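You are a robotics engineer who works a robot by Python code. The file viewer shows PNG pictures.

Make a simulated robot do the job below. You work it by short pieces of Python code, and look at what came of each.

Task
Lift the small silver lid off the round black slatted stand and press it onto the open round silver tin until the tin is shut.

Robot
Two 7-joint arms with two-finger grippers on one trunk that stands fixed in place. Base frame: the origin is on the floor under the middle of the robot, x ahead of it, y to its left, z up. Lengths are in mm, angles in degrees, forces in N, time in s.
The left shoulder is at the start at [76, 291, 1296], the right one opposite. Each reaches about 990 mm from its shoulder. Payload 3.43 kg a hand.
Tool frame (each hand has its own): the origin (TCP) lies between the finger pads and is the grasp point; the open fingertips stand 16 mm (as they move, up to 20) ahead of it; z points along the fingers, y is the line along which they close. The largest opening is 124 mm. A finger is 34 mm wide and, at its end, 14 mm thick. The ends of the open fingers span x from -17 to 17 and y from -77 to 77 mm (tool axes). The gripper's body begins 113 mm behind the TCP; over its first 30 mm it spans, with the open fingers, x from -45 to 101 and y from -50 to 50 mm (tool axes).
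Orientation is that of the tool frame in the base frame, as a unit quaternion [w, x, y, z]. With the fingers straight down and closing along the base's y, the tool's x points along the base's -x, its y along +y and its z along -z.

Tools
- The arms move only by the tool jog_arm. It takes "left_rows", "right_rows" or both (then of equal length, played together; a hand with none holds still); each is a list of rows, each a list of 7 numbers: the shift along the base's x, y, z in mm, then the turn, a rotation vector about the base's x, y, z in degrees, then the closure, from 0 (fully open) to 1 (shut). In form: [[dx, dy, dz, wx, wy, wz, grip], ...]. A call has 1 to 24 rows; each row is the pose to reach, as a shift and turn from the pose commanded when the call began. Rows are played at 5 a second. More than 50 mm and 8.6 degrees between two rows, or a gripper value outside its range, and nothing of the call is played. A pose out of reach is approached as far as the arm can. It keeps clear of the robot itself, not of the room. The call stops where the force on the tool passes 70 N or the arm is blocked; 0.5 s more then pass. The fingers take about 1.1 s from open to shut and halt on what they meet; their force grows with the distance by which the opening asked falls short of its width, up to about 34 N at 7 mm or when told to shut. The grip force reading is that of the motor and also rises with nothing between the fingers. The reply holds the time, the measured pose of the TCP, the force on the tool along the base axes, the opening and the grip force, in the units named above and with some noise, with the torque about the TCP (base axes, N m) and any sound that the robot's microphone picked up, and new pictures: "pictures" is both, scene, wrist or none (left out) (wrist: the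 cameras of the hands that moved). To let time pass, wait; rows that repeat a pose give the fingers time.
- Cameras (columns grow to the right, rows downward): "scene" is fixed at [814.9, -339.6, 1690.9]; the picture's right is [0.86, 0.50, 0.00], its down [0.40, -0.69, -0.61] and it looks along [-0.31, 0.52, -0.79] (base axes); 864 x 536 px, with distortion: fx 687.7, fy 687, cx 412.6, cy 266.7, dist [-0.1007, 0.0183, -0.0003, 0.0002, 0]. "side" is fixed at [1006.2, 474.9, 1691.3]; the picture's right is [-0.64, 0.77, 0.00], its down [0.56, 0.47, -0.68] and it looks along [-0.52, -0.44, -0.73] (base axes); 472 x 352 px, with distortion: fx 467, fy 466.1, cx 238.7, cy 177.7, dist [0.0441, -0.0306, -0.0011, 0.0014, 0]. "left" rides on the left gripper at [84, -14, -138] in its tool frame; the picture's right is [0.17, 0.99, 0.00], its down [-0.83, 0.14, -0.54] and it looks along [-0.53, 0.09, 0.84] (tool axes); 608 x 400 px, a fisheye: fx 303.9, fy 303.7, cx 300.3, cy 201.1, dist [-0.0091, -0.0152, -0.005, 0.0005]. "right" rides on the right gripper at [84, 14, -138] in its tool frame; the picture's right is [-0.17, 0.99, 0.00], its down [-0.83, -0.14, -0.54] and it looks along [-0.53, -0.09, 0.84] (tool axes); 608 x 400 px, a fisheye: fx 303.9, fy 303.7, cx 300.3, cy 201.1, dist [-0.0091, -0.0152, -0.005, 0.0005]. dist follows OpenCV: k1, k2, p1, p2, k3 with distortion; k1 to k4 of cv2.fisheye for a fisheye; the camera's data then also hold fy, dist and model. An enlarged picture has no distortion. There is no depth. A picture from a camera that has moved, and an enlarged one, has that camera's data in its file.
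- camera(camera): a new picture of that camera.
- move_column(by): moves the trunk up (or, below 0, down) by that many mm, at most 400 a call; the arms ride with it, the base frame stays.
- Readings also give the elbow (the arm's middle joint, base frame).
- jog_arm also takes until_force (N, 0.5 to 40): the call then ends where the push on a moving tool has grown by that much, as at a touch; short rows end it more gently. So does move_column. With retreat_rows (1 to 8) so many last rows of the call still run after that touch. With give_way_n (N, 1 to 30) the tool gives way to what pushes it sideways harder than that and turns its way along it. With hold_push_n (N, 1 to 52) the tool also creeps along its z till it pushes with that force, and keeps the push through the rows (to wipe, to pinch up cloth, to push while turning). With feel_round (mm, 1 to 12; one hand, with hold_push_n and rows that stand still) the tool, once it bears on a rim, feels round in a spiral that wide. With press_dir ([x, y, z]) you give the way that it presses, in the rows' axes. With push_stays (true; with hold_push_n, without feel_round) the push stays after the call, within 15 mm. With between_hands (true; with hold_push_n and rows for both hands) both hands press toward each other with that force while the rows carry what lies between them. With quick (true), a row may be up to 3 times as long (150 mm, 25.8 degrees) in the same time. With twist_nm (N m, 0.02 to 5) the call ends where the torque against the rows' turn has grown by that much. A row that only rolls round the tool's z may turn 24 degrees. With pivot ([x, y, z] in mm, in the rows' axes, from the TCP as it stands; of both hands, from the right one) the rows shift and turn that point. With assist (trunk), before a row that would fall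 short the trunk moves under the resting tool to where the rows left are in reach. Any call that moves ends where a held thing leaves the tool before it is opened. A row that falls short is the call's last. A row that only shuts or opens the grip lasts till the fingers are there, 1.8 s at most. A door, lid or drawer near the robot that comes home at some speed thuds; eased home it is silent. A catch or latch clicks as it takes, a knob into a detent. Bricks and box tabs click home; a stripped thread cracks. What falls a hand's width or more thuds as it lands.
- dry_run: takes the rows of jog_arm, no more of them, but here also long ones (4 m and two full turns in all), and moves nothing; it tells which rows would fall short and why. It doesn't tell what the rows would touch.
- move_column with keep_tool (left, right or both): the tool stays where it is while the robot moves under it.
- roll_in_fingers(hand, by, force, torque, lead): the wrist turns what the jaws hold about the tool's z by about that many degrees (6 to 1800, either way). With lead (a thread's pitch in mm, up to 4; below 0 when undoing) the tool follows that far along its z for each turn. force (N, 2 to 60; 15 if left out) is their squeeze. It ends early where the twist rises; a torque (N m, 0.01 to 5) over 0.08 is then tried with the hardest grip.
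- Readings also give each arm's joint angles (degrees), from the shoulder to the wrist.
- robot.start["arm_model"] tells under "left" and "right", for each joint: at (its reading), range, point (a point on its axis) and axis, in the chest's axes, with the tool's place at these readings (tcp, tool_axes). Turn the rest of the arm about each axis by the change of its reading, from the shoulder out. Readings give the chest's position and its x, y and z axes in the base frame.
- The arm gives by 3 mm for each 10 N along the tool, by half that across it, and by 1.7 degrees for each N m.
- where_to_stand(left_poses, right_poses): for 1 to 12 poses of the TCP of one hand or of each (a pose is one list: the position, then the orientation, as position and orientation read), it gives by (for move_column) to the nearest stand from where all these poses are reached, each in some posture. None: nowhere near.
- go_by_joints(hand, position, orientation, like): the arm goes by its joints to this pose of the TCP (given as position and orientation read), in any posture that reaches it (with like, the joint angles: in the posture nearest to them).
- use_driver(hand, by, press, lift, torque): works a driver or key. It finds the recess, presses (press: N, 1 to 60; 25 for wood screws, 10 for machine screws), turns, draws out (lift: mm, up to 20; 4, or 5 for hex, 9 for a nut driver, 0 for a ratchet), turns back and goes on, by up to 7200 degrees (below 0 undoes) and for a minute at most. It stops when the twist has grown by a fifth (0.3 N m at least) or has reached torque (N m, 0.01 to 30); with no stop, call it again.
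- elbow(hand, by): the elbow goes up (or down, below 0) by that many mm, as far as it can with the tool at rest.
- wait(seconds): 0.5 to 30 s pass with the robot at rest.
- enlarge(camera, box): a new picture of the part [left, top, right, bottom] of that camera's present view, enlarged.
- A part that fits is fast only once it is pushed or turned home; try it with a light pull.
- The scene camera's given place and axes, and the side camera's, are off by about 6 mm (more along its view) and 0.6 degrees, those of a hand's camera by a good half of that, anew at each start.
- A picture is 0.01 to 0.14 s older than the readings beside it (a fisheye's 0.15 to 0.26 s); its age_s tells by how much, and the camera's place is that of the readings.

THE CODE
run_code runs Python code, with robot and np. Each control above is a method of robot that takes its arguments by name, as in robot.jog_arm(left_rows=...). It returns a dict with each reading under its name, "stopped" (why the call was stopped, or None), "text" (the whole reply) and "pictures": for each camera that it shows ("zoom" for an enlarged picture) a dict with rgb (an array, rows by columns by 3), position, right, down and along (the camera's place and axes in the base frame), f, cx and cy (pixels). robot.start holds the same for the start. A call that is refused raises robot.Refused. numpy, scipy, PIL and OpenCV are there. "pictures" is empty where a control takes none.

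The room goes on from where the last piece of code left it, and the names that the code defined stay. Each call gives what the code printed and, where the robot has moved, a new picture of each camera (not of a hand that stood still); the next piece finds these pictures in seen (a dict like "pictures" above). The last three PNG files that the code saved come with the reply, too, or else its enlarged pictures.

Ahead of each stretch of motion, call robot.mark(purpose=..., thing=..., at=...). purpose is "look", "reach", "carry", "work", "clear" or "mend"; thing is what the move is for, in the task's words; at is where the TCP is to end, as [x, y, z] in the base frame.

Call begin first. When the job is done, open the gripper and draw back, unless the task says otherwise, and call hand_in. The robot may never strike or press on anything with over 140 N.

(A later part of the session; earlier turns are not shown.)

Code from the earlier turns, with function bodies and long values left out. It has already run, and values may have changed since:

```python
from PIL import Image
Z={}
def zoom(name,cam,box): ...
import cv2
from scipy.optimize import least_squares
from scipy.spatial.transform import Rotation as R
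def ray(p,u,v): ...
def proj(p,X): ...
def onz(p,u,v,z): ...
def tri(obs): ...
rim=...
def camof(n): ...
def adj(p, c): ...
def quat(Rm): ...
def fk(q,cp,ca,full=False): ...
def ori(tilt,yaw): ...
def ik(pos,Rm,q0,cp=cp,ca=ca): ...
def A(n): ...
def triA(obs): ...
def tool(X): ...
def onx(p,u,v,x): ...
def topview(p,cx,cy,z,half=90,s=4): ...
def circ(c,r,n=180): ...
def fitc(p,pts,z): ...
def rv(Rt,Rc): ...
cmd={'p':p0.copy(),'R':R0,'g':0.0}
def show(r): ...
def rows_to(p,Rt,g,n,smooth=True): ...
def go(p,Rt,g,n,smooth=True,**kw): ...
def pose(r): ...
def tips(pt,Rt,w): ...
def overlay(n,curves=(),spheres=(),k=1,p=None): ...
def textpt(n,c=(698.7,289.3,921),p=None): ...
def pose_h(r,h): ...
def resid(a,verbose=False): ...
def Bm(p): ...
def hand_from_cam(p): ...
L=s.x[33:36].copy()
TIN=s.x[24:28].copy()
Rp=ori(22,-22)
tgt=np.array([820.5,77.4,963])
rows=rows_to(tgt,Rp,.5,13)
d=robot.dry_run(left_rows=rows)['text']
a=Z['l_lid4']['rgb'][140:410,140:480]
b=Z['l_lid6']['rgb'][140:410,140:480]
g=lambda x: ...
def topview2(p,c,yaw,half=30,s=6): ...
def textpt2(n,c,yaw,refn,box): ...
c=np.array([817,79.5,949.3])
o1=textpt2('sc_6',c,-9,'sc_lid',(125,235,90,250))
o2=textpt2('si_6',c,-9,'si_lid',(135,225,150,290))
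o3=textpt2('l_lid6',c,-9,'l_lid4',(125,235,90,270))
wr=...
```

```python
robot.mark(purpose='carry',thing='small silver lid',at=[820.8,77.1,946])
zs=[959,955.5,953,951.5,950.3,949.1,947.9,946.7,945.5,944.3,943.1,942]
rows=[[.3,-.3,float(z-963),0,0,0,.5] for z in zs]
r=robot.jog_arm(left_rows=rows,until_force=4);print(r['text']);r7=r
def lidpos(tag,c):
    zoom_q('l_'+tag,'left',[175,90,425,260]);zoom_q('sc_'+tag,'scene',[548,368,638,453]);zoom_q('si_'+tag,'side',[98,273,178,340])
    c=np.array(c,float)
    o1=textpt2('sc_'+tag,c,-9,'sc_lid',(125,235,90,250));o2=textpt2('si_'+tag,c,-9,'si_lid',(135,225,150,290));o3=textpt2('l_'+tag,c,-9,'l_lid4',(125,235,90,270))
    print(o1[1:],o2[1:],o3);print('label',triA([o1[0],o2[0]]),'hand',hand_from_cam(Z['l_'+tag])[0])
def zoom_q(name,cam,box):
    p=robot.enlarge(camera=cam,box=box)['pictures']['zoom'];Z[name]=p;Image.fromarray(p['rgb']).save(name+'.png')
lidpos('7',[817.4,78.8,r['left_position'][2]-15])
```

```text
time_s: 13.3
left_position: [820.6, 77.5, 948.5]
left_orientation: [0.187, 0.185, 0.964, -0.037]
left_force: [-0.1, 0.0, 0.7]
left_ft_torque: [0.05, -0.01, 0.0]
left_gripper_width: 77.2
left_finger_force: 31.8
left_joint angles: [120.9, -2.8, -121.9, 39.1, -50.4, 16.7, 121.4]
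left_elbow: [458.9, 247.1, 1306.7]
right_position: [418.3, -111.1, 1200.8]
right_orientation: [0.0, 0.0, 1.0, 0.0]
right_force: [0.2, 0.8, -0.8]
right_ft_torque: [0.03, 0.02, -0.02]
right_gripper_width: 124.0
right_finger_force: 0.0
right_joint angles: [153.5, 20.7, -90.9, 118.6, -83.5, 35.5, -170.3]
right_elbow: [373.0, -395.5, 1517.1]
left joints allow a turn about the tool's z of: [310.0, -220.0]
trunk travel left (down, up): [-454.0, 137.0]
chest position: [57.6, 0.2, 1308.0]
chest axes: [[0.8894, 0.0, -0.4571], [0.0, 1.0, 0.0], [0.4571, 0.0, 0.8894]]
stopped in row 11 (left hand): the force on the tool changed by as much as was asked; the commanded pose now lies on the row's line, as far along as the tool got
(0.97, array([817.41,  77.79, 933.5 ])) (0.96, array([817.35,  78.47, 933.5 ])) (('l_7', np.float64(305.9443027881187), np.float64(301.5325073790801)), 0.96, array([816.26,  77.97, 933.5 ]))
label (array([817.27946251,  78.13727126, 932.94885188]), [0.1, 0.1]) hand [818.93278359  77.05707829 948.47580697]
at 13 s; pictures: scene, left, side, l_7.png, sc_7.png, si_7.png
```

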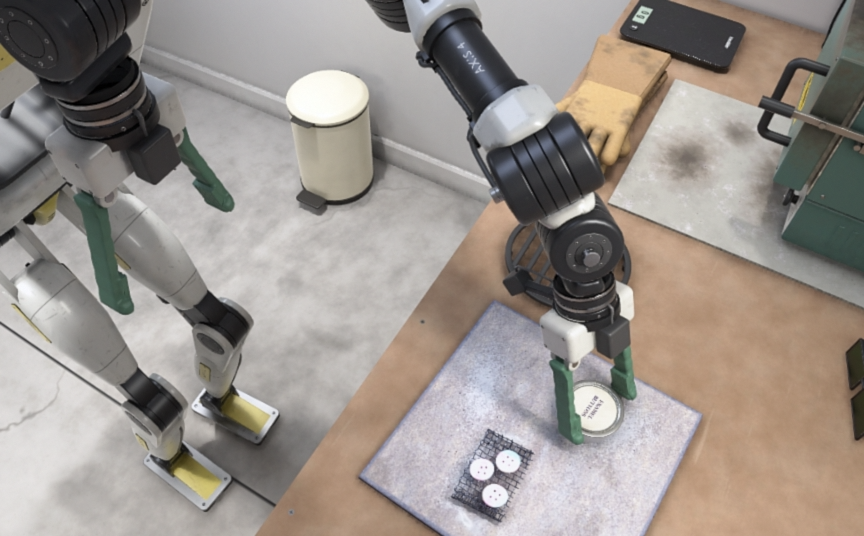

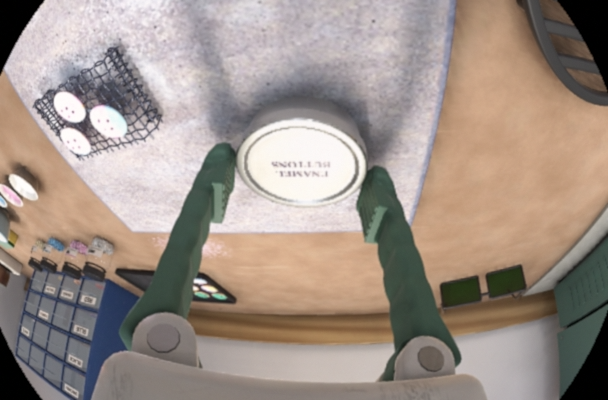

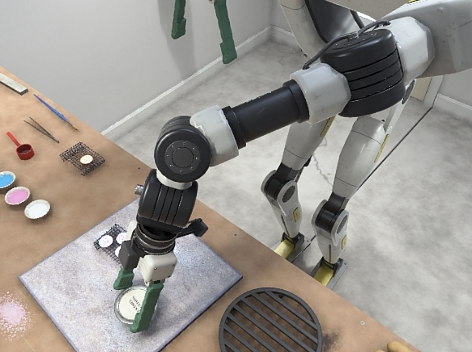

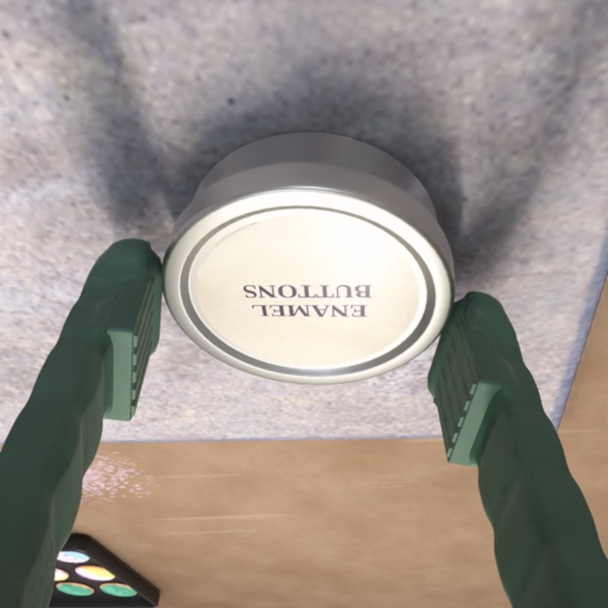

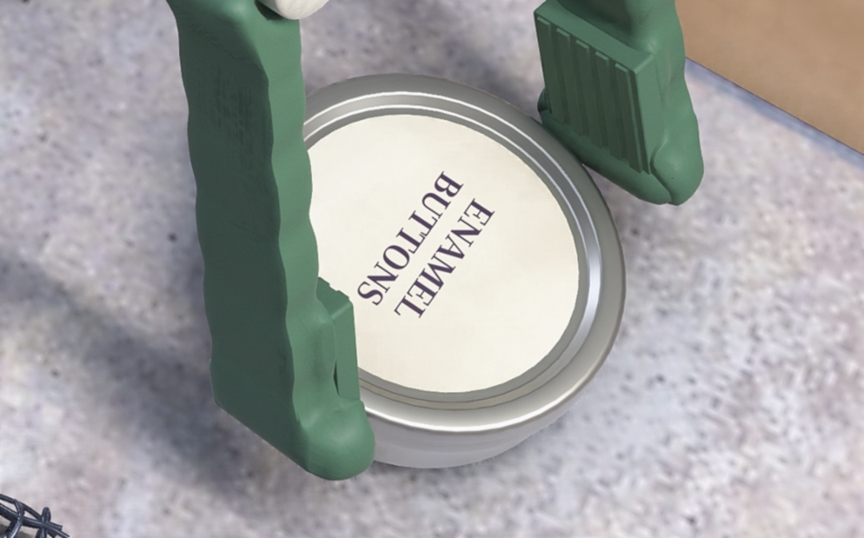

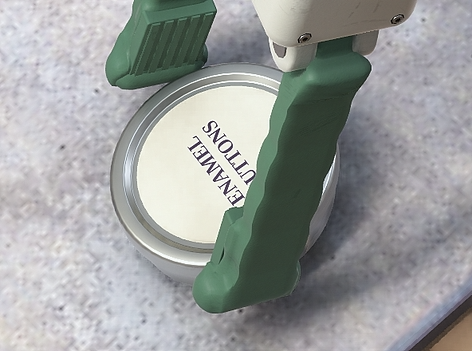

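```python
robot.mark(purpose='work',thing='small silver lid onto the round silver tin',at=[820.8,77.3,945])
fw=np.array([np.cos(np.radians(-22)),np.sin(np.radians(-22))])
rows=[[float(.15*d*fw[0]),float(.15*d*fw[1]+min(d*.15,.4)),float(-d),0,0,0,.5] for d in np.arange(1,13)*1.3]
r=robot.jog_arm(left_rows=rows,until_force=35);print(r['text']);r8=r
lidpos('8',[817.4,78.8,r['left_position'][2]-15])
```

```text
time_s: 15.9
left_position: [821.4, 75.9, 947.7]
left_orientation: [0.189, 0.184, 0.964, -0.037]
left_force: [-5.2, 1.5, 24.4]
left_ft_torque: [0.07, 0.16, 0.02]
left_gripper_width: 77.2
left_finger_force: 32.5
left_joint angles: [120.0, -3.6, -122.2, 36.8, -50.2, 17.4, 120.7]
left_elbow: [456.8, 240.7, 1299.9]
right_position: [416.7, -114.1, 1202.1]
right_orientation: [0.002, 0.0, 1.0, 0.0]
right_force: [1.3, -0.2, -0.4]
right_ft_torque: [0.01, 0.0, 0.03]
right_gripper_width: 124.0
right_finger_force: 0.1
right_joint angles: [153.5, 20.7, -90.9, 118.6, -83.5, 35.5, -170.3]
right_elbow: [375.7, -399.2, 1517.4]
left joints allow a turn about the tool's z of: [310.0, -210.0]
trunk travel left (down, up): [-454.0, 137.0]
chest position: [54.6, -1.2, 1308.3]
chest axes: [[0.8908, 0.0, -0.4545], [0.0, 1.0, 0.0001], [0.4545, -0.0001, 0.8908]]
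heard: snap
(0.98, array([818.21,  77.49, 932.7 ])) (0.95, array([818.44,  78.97, 932.7 ])) (('l_8', np.float64(306.01221783945505), np.float64(301.79271795559475)), 0.96, array([816.49,  76.24, 932.7 ]))
label (array([818.12917932,  78.24792404, 931.38146881]), [0.1, 0.1]) hand [819.51160312  75.24216413 947.2092045 ]
at 16 s; pictures: scene, right, side, l_8.png, sc_8.png, si_8.png
```

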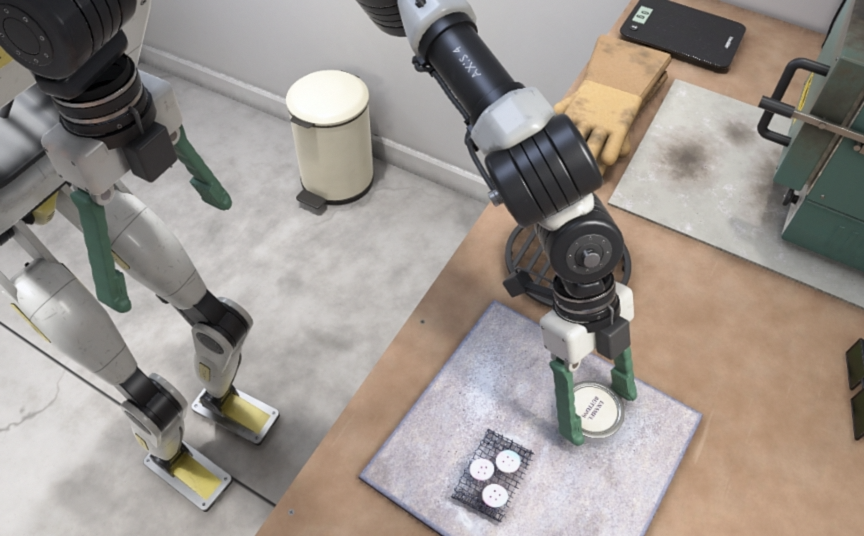

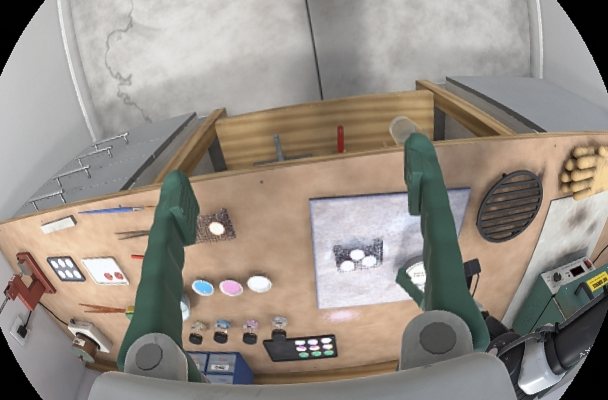

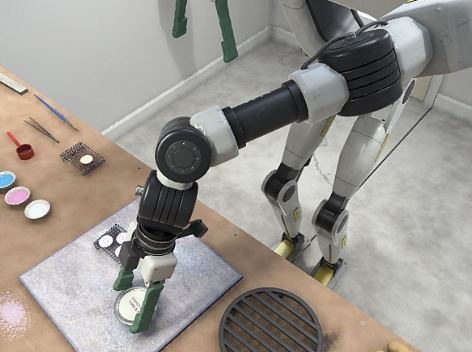

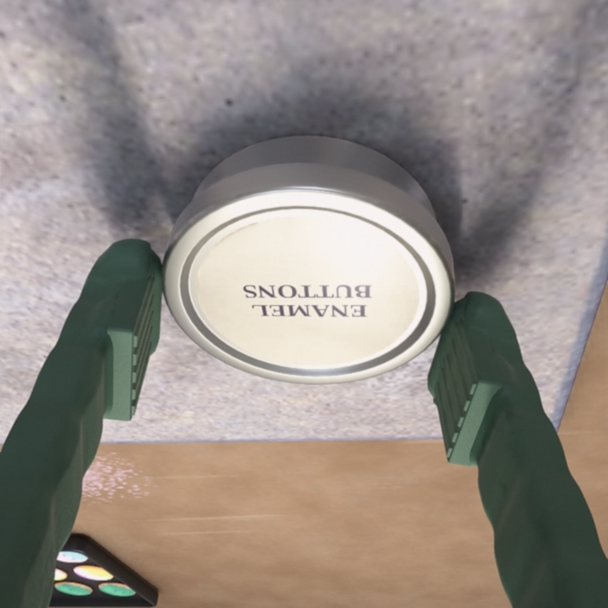

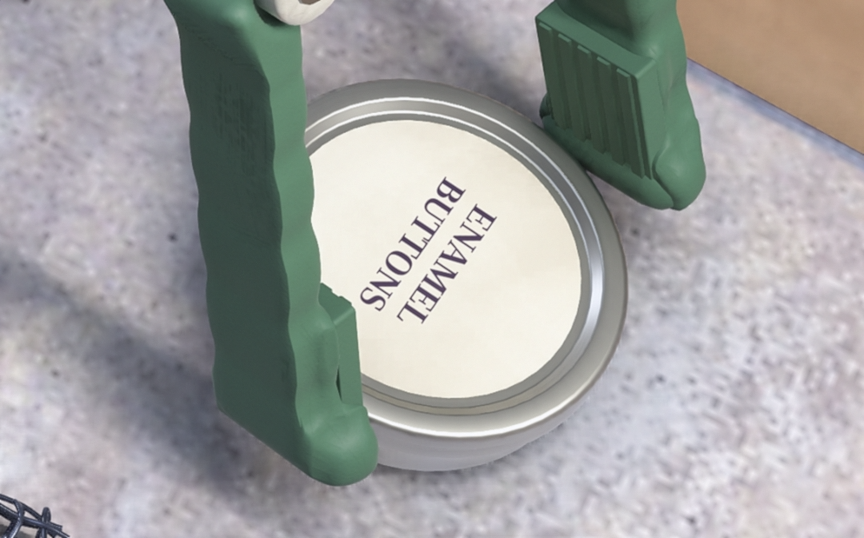

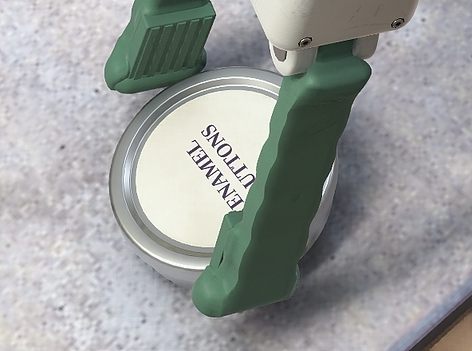

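```python
rows=[[0,0,float(-d),0,0,0,.5] for d in [1.5,3,4.5,6]]
r=robot.jog_arm(left_rows=rows,until_force=14);print(r['text']);r9=r
lidpos('9',[818,78.3,931.4])
```

```text
time_s: 17.0
left_position: [823.1, 76.6, 946.8]
left_orientation: [0.193, 0.184, 0.963, -0.039]
left_force: [-6.5, 0.9, 34.8]
left_ft_torque: [-0.04, 0.21, 0.05]
left_gripper_width: 77.2
left_finger_force: 32.5
left_joint angles: [119.7, -3.5, -122.0, 36.5, -49.8, 17.2, 120.5]
left_elbow: [459.2, 240.4, 1299.9]
right_position: [413.7, -111.9, 1202.5]
right_orientation: [0.002, 0.0, 1.0, 0.0]
right_force: [0.3, -0.4, 0.3]
right_ft_torque: [0.0, 0.02, 0.03]
right_gripper_width: 124.0
right_finger_force: 0.0
right_joint angles: [153.5, 20.7, -90.9, 118.6, -83.5, 35.5, -170.3]
right_elbow: [375.7, -399.2, 1517.4]
left joints allow a turn about the tool's z of: [310.0, -210.0]
trunk travel left (down, up): [-454.0, 137.0]
chest position: [53.6, 0.1, 1307.4]
chest axes: [[0.8913, 0.0001, -0.4534], [0.0, 1.0, 0.0002], [0.4534, -0.0002, 0.8913]]
(0.97, array([818.96,  77.98, 931.4 ])) (0.97, array([818.96,  77.98, 931.4 ])) (('l_9', np.float64(305.9541067235495), np.float64(301.91313304975336)), 0.94, array([815.77,  79.16, 931.4 ]))
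label (array([818.9348    ,  77.97244275, 931.44067464]), [0.0, 0.0]) hand [820.17514291  77.78220684 944.57097828]
at 17 s; pictures: scene, side, l_9.png, sc_9.png, si_9.png
```

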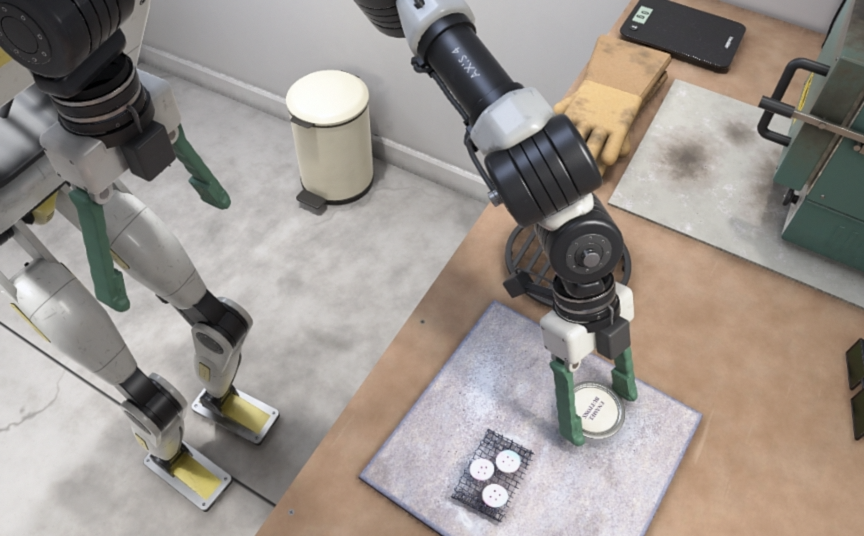

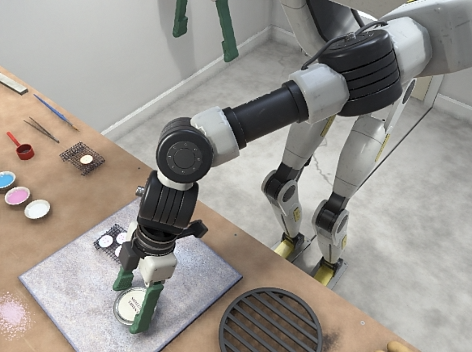

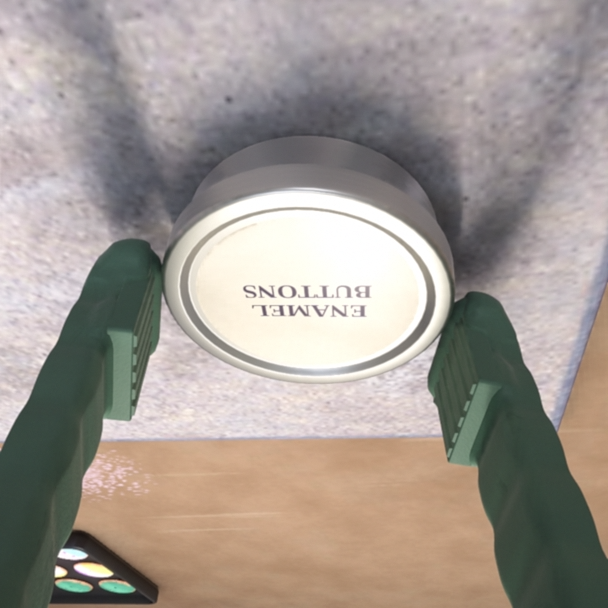

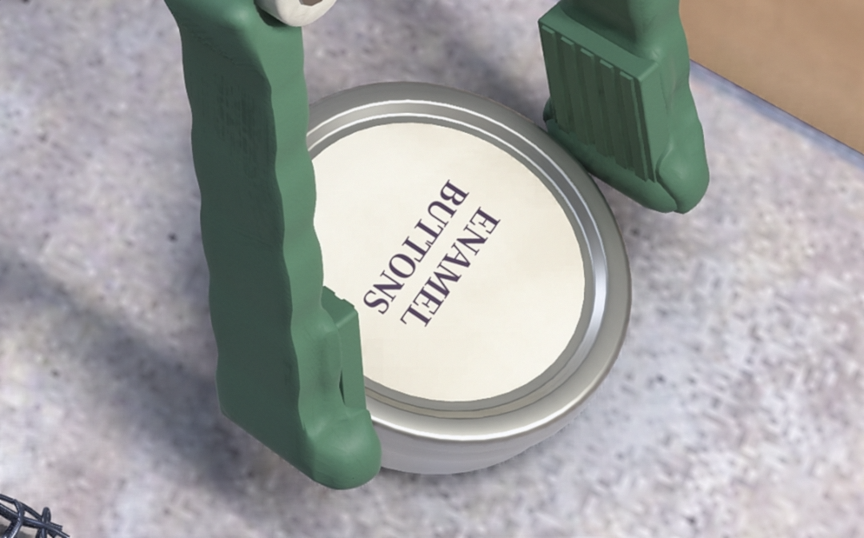

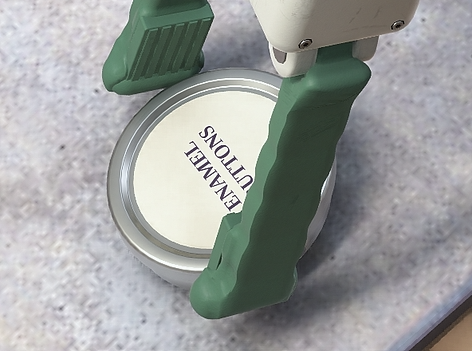

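```python
robot.mark(purpose='work',thing='small silver lid on the round silver tin',at=[822.3,76.8,952])
rows=[[float(-.7*min(d/20,1)),float(.2*min(d/20,1)),float(d),0,0,0,.5] for d in [4,9,14,18,21,23.5,25.5]]
r=robot.jog_arm(left_rows=rows);print(r['text']);r10=r
lidpos('10',[818.7,78.3,936.5])
```

```text
time_s: 18.9
left_position: [821.6, 75.7, 952.5]
left_orientation: [0.187, 0.185, 0.964, -0.037]
left_force: [-1.0, 0.0, -0.5]
left_ft_torque: [-0.01, -0.01, -0.01]
left_gripper_width: 77.2
left_finger_force: 32.8
left_joint angles: [120.8, -3.1, -121.0, 37.9, -51.3, 16.7, 120.3]
left_elbow: [459.5, 242.4, 1307.3]
right_position: [419.7, -111.2, 1201.1]
right_orientation: [0.0, 0.0, 1.0, 0.0]
right_force: [-0.5, 0.3, 0.9]
right_ft_torque: [-0.01, 0.0, 0.0]
right_gripper_width: 124.0
right_finger_force: 0.2
right_joint angles: [153.6, 20.7, -90.9, 118.6, -83.5, 35.5, -170.3]
right_elbow: [376.6, -395.2, 1516.6]
left joints allow a turn about the tool's z of: [310.0, -220.0]
trunk travel left (down, up): [-454.0, 137.0]
chest position: [57.5, -0.1, 1307.1]
chest axes: [[0.8894, 0.0, -0.4571], [0.0, 1.0, 0.0], [0.4571, 0.0, 0.8894]]
(0.98, array([819.11,  78.74, 936.5 ])) (0.97, array([818.47,  76.82, 936.5 ])) (('l_10', np.float64(306.1380524451311), np.float64(303.721552256531)), 0.94, array([820.74,  77.3 , 936.5 ]))
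label (array([818.98530119,  77.75554845, 938.35764387]), [0.1, 0.1]) hand [821.37673834  76.8348622  952.47966386]
at 19 s; pictures: scene, right, left, side, l_10.png, sc_10.png, si_10.png
```

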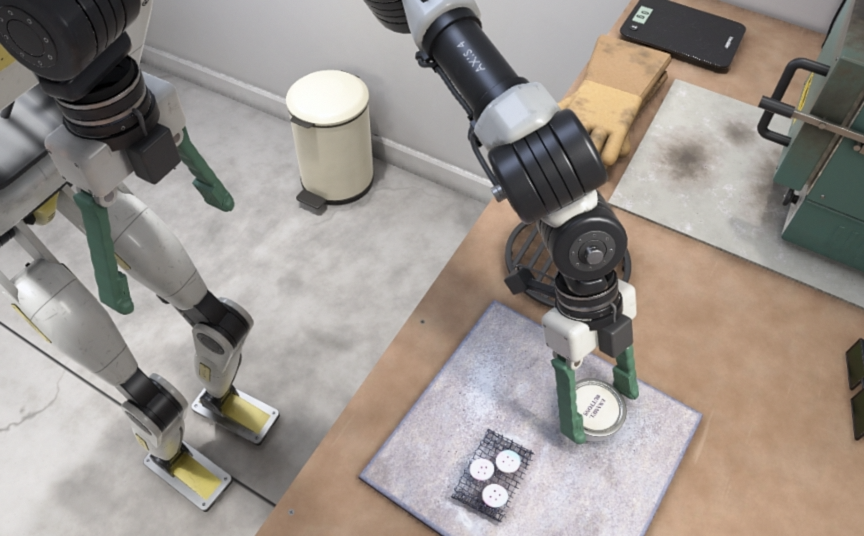

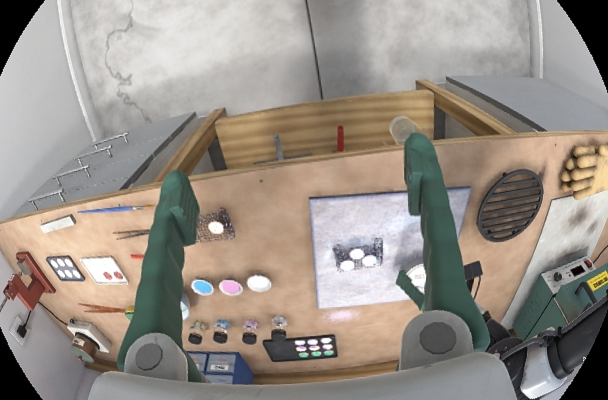

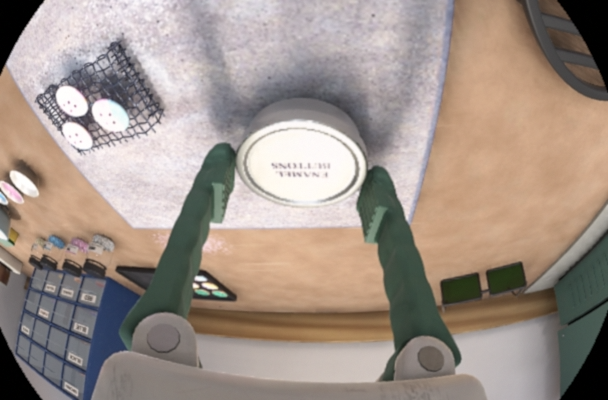

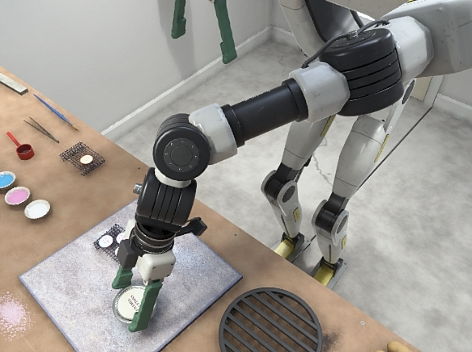

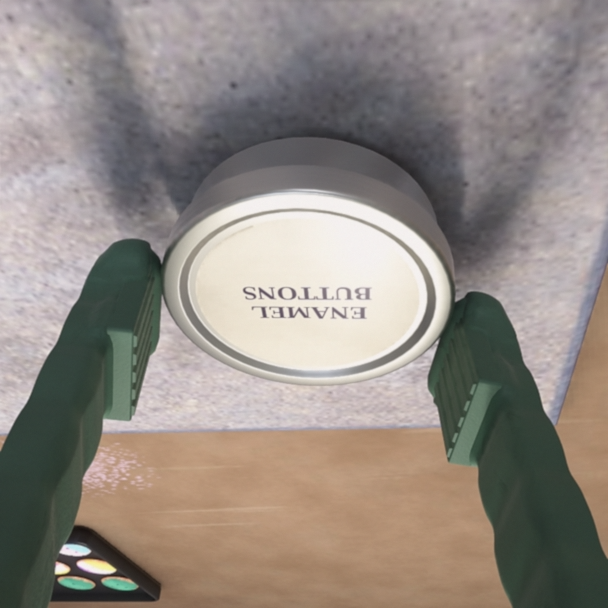

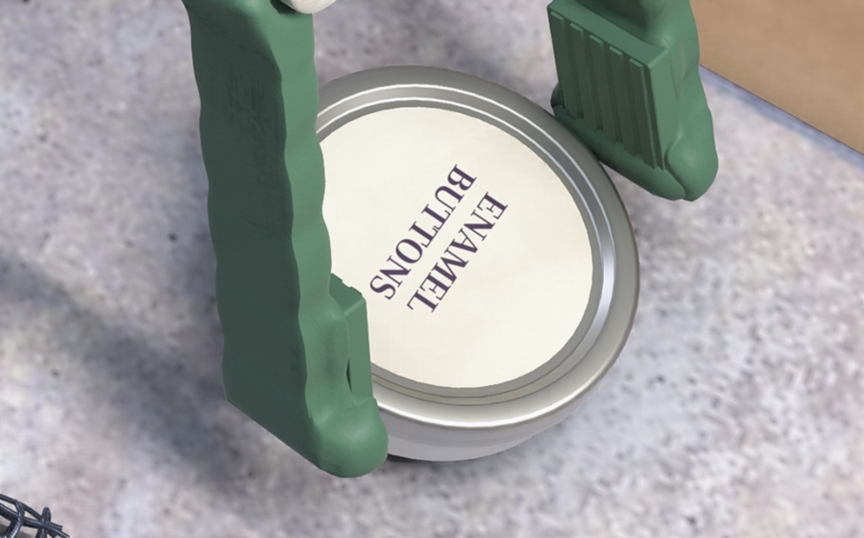

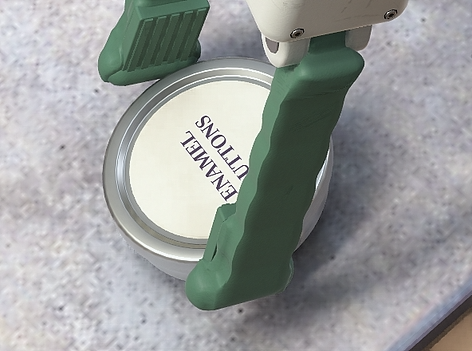

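```python
robot.mark(purpose='carry',thing='round silver tin',at=[822,76.5,945.5])
rows=[[0,0,float(-d),0,0,0,.5] for d in [2,4,5.5,6.7,7.9,9,10]]
r=robot.jog_arm(left_rows=rows,until_force=3);show(r);print([l for l in r['text'].splitlines() if 'heard' in l])
lidpos('11',[818.9,78,931.4])
```

```text
{'stopped': "stopped in row 5 (left hand): the force on the tool changed by as much as was asked; the commanded pose now lies on the row's line, as far along as the tool got", 'time_s': 20.3, 'left_position': [822.3, 75.0, 946.6], 'left_orientation': [0.187, 0.185, 0.964, -0.037], 'left_force': [0.3, -0.6, -0.4], 'left_ft_torque': [-0.02, 0.02, -0.02], 'left_gripper_width': 77.2, 'left_finger_force': 32.6, 'left_joint angles': [120.2, -3.3, -121.0, 37.3, -51.0, 16.6, 120.1], 'left_elbow': [459.8, 241.8, 1302.3], "left joints allow a turn about the tool's z of": [310.0, -220.0], 'chest position': [57.6, -0.1, 1307.1]}
[]
(0.97, array([819.23,  77.95, 931.4 ])) (0.96, array([818.8 ,  77.34, 931.4 ])) (('l_11', np.float64(306.06465229653116), np.float64(303.6815959221231)), 0.98, array([818.33,  77.58, 931.4 ]))
label (array([819.06429276,  77.63916885, 932.06683024]), [0.2, 0.2]) hand [820.57325734  76.73364623 945.98352392]
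at 20 s; pictures: scene, left, side, l_11.png, sc_11.png, si_11.png
```

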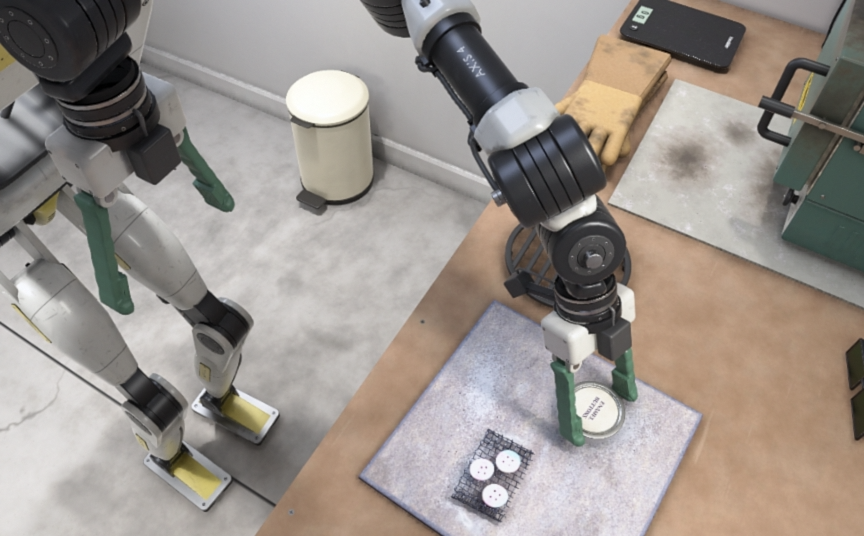

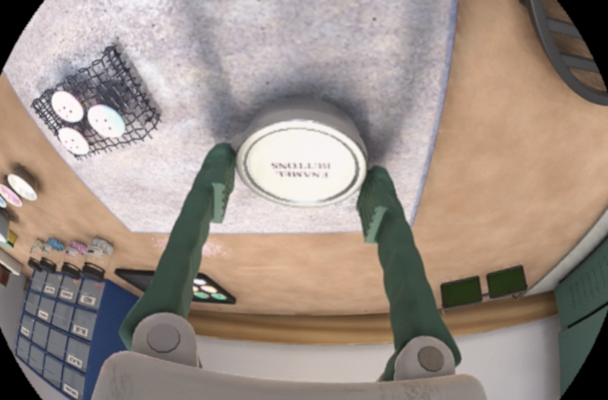

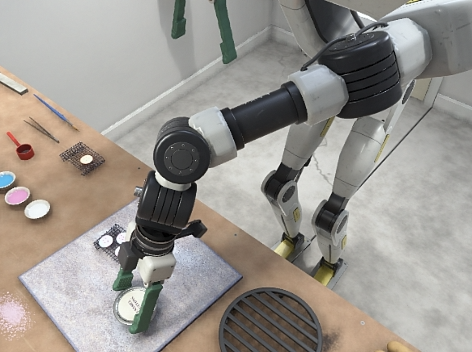

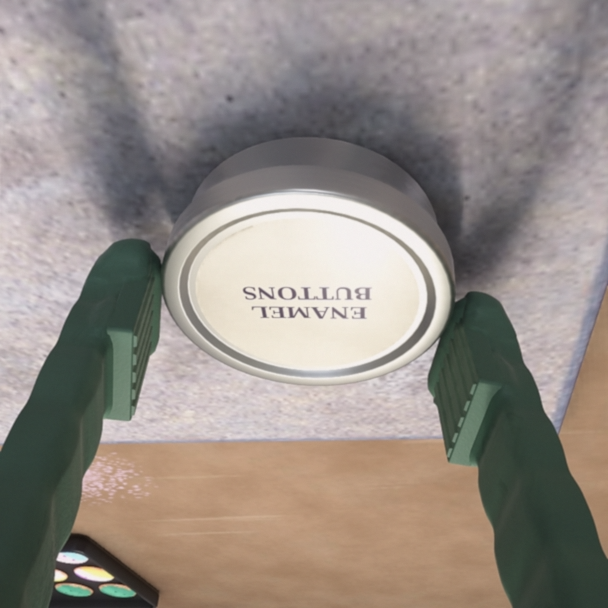

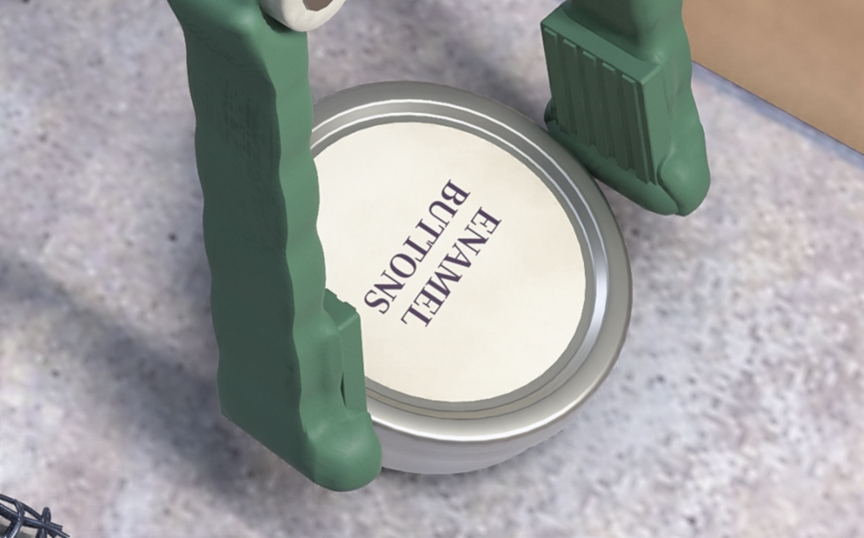

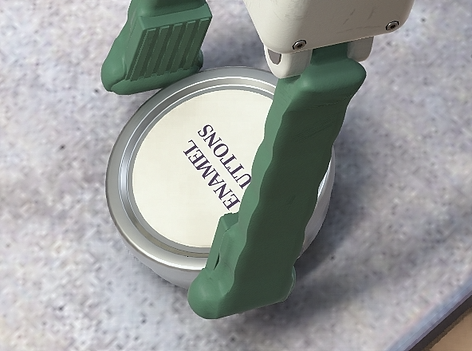

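```python
D=np.array([-95,45,125.])
rows=[[0,0,0,0,0,0,.24]]
for i in range(1,8):
    s_=i/7;s_=s_*s_*(3-2*s_)
    rows.append([float(D[0]*s_**1.5),float(D[1]*s_**1.5),float(D[2]*s_),0,0,0,float(.24*(1-s_))])
d=robot.dry_run(left_rows=rows)['text'];print(d)
if 'every row' in d:
    robot.mark(purpose='clear',thing='small silver lid',at=[727,121,1071])
    r=robot.jog_arm(left_rows=rows);show(r);print([l for l in r['text'].splitlines() if 'heard' in l])
    zoom_q('r_12','right',[370,240,460,300]);zoom_q('sc_12','scene',[540,372,640,452]);zoom_q('si_12','side',[100,278,180,338])
    c=np.array([819,77.8,931.5])
    o1=textpt2('sc_12',c,-9,'sc_lid',(125,235,90,270));o2=textpt2('si_12',c,-9,'si_lid',(125,235,90,270));print(triA([o1[0],o2[0]]))
```

```text
every row is in reach
{'stopped': None, 'time_s': 22.8, 'left_position': [727.8, 122.0, 1072.2], 'left_orientation': [0.188, 0.187, 0.964, -0.035], 'left_force': [-0.5, 0.5, 0.9], 'left_ft_torque': [0.0, -0.02, 0.01], 'left_gripper_width': 122.5, 'left_finger_force': 0.1, 'left_joint angles': [135.6, 17.4, -109.8, 79.9, -62.3, 5.1, 133.0], 'left_elbow': [435.2, 375.0, 1409.4], "left joints allow a turn about the tool's z of": [320.0, -50.0], 'chest position': [58.0, -0.2, 1308.3]}
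[]
(array([818.73967793,  77.66850102, 931.85378547]), [0.1, 0.1])
at 23 s; pictures: scene, left, side, r_12.png, sc_12.png, si_12.png
```

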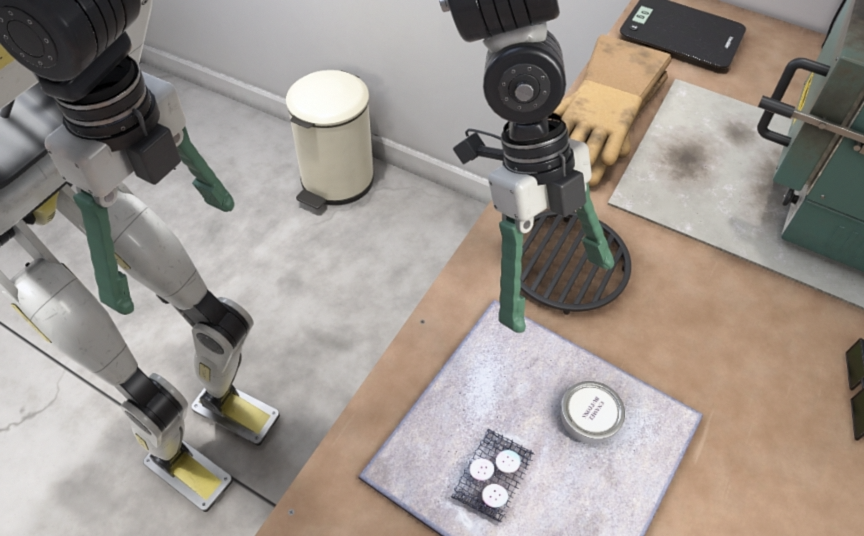

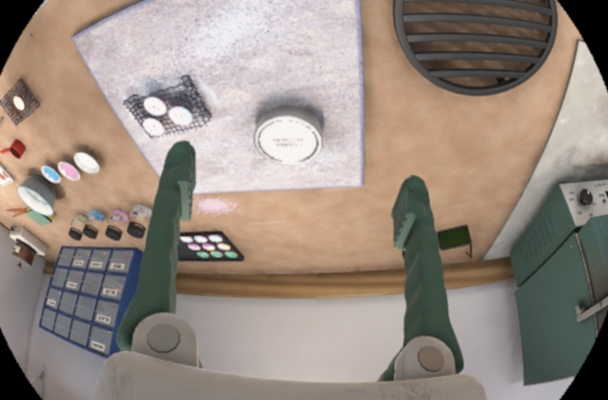

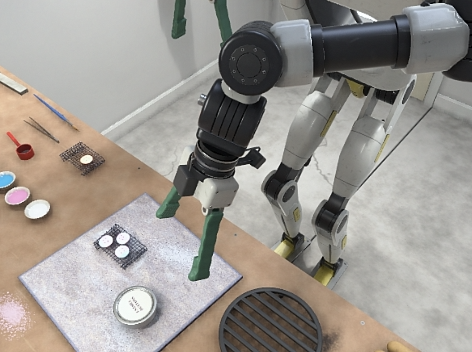

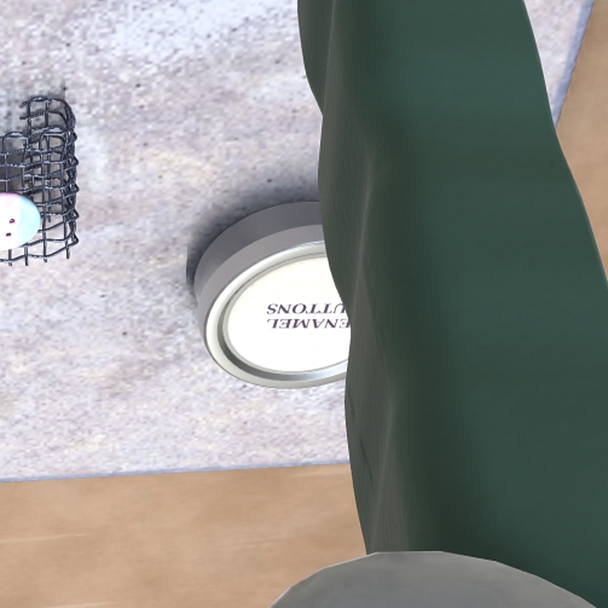

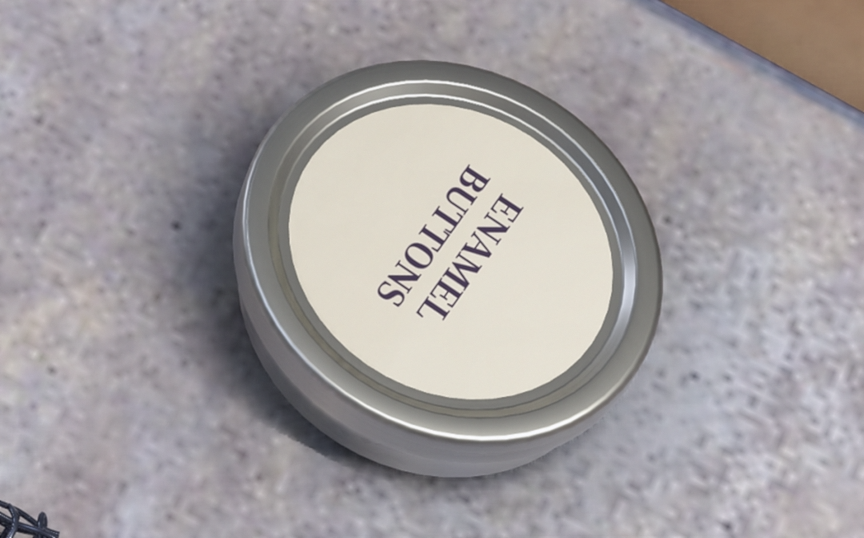

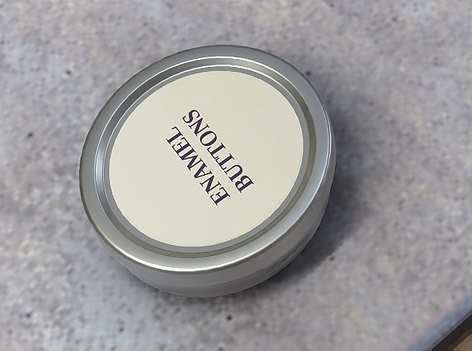

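```python
from scipy.ndimage import map_coordinates,gaussian_filter1d
def edges(n,c):
    p=A(n);im=p['rgb'].astype(float);ch=im[...,0]-im[...,2] if n=='si_lid' else im[...,0]
    out=[];rs=np.arange(28,30.2,.05)
    for t in np.linspace(0,2*np.pi,90,endpoint=False):
        uv=proj(p,np.c_[c[0]+rs*np.cos(t),c[1]+rs*np.sin(t),0*rs+c[2]])
        v=map_coordinates(ch,[uv[:,1],uv[:,0]],order=3);i=np.argmin(gaussian_filter1d(v,2,order=1));out.append(uv[i])
    return out
def fit3(ns,c):
    E={n:np.array([ray(A(n),*uv) for uv in edges(n,c)]) for n in ns}
    def f(a):
        nn=np.array([a[3],a[4],1]);o=[]
        for n,Dd in E.items():
            P=A(n)['position'];X=P+Dd*(((a[:3]-P)@nn)/(Dd@nn))[:,None];o+=list(np.linalg.norm(X-a[:3],axis=1)-a[5])
        return o
    s=least_squares(f,[*c,0,0,29],loss='soft_l1',f_scale=.1);print(s.x[:3].round(2),'tilt deg',np.degrees(s.x[3:5]).round(2),s.x[5].round(2),np.std(s.fun).round(2))
fit3(['sc_lid','si_lid'],L);fit3(['sc_12','si_12'],np.array([818.74,77.67,931.85]))
zoom_q('l_12','left',[240,90,340,180])
```

```text
[699.71 290.62 925.28] tilt deg [ 0.05 -0.09] 29.16 0.08
[818.67  77.98 931.79] tilt deg [-0.   -0.07] 29.19 0.04
at 23 s; pictures: l_12.png
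```

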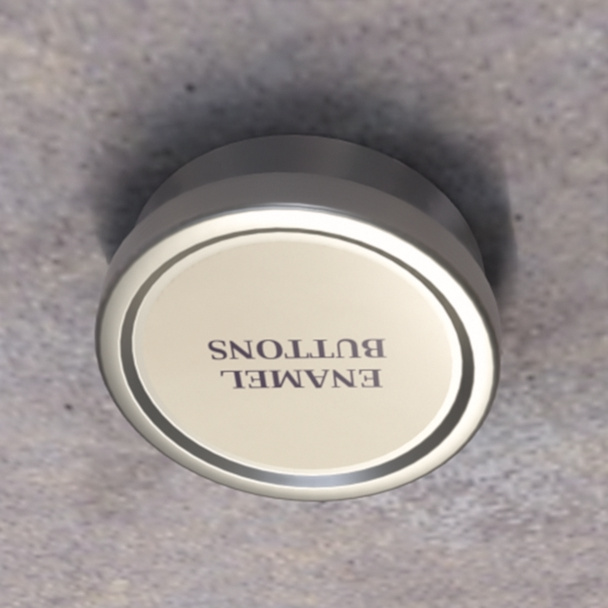

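Request:
hand_in()

```text
Handed in.
```

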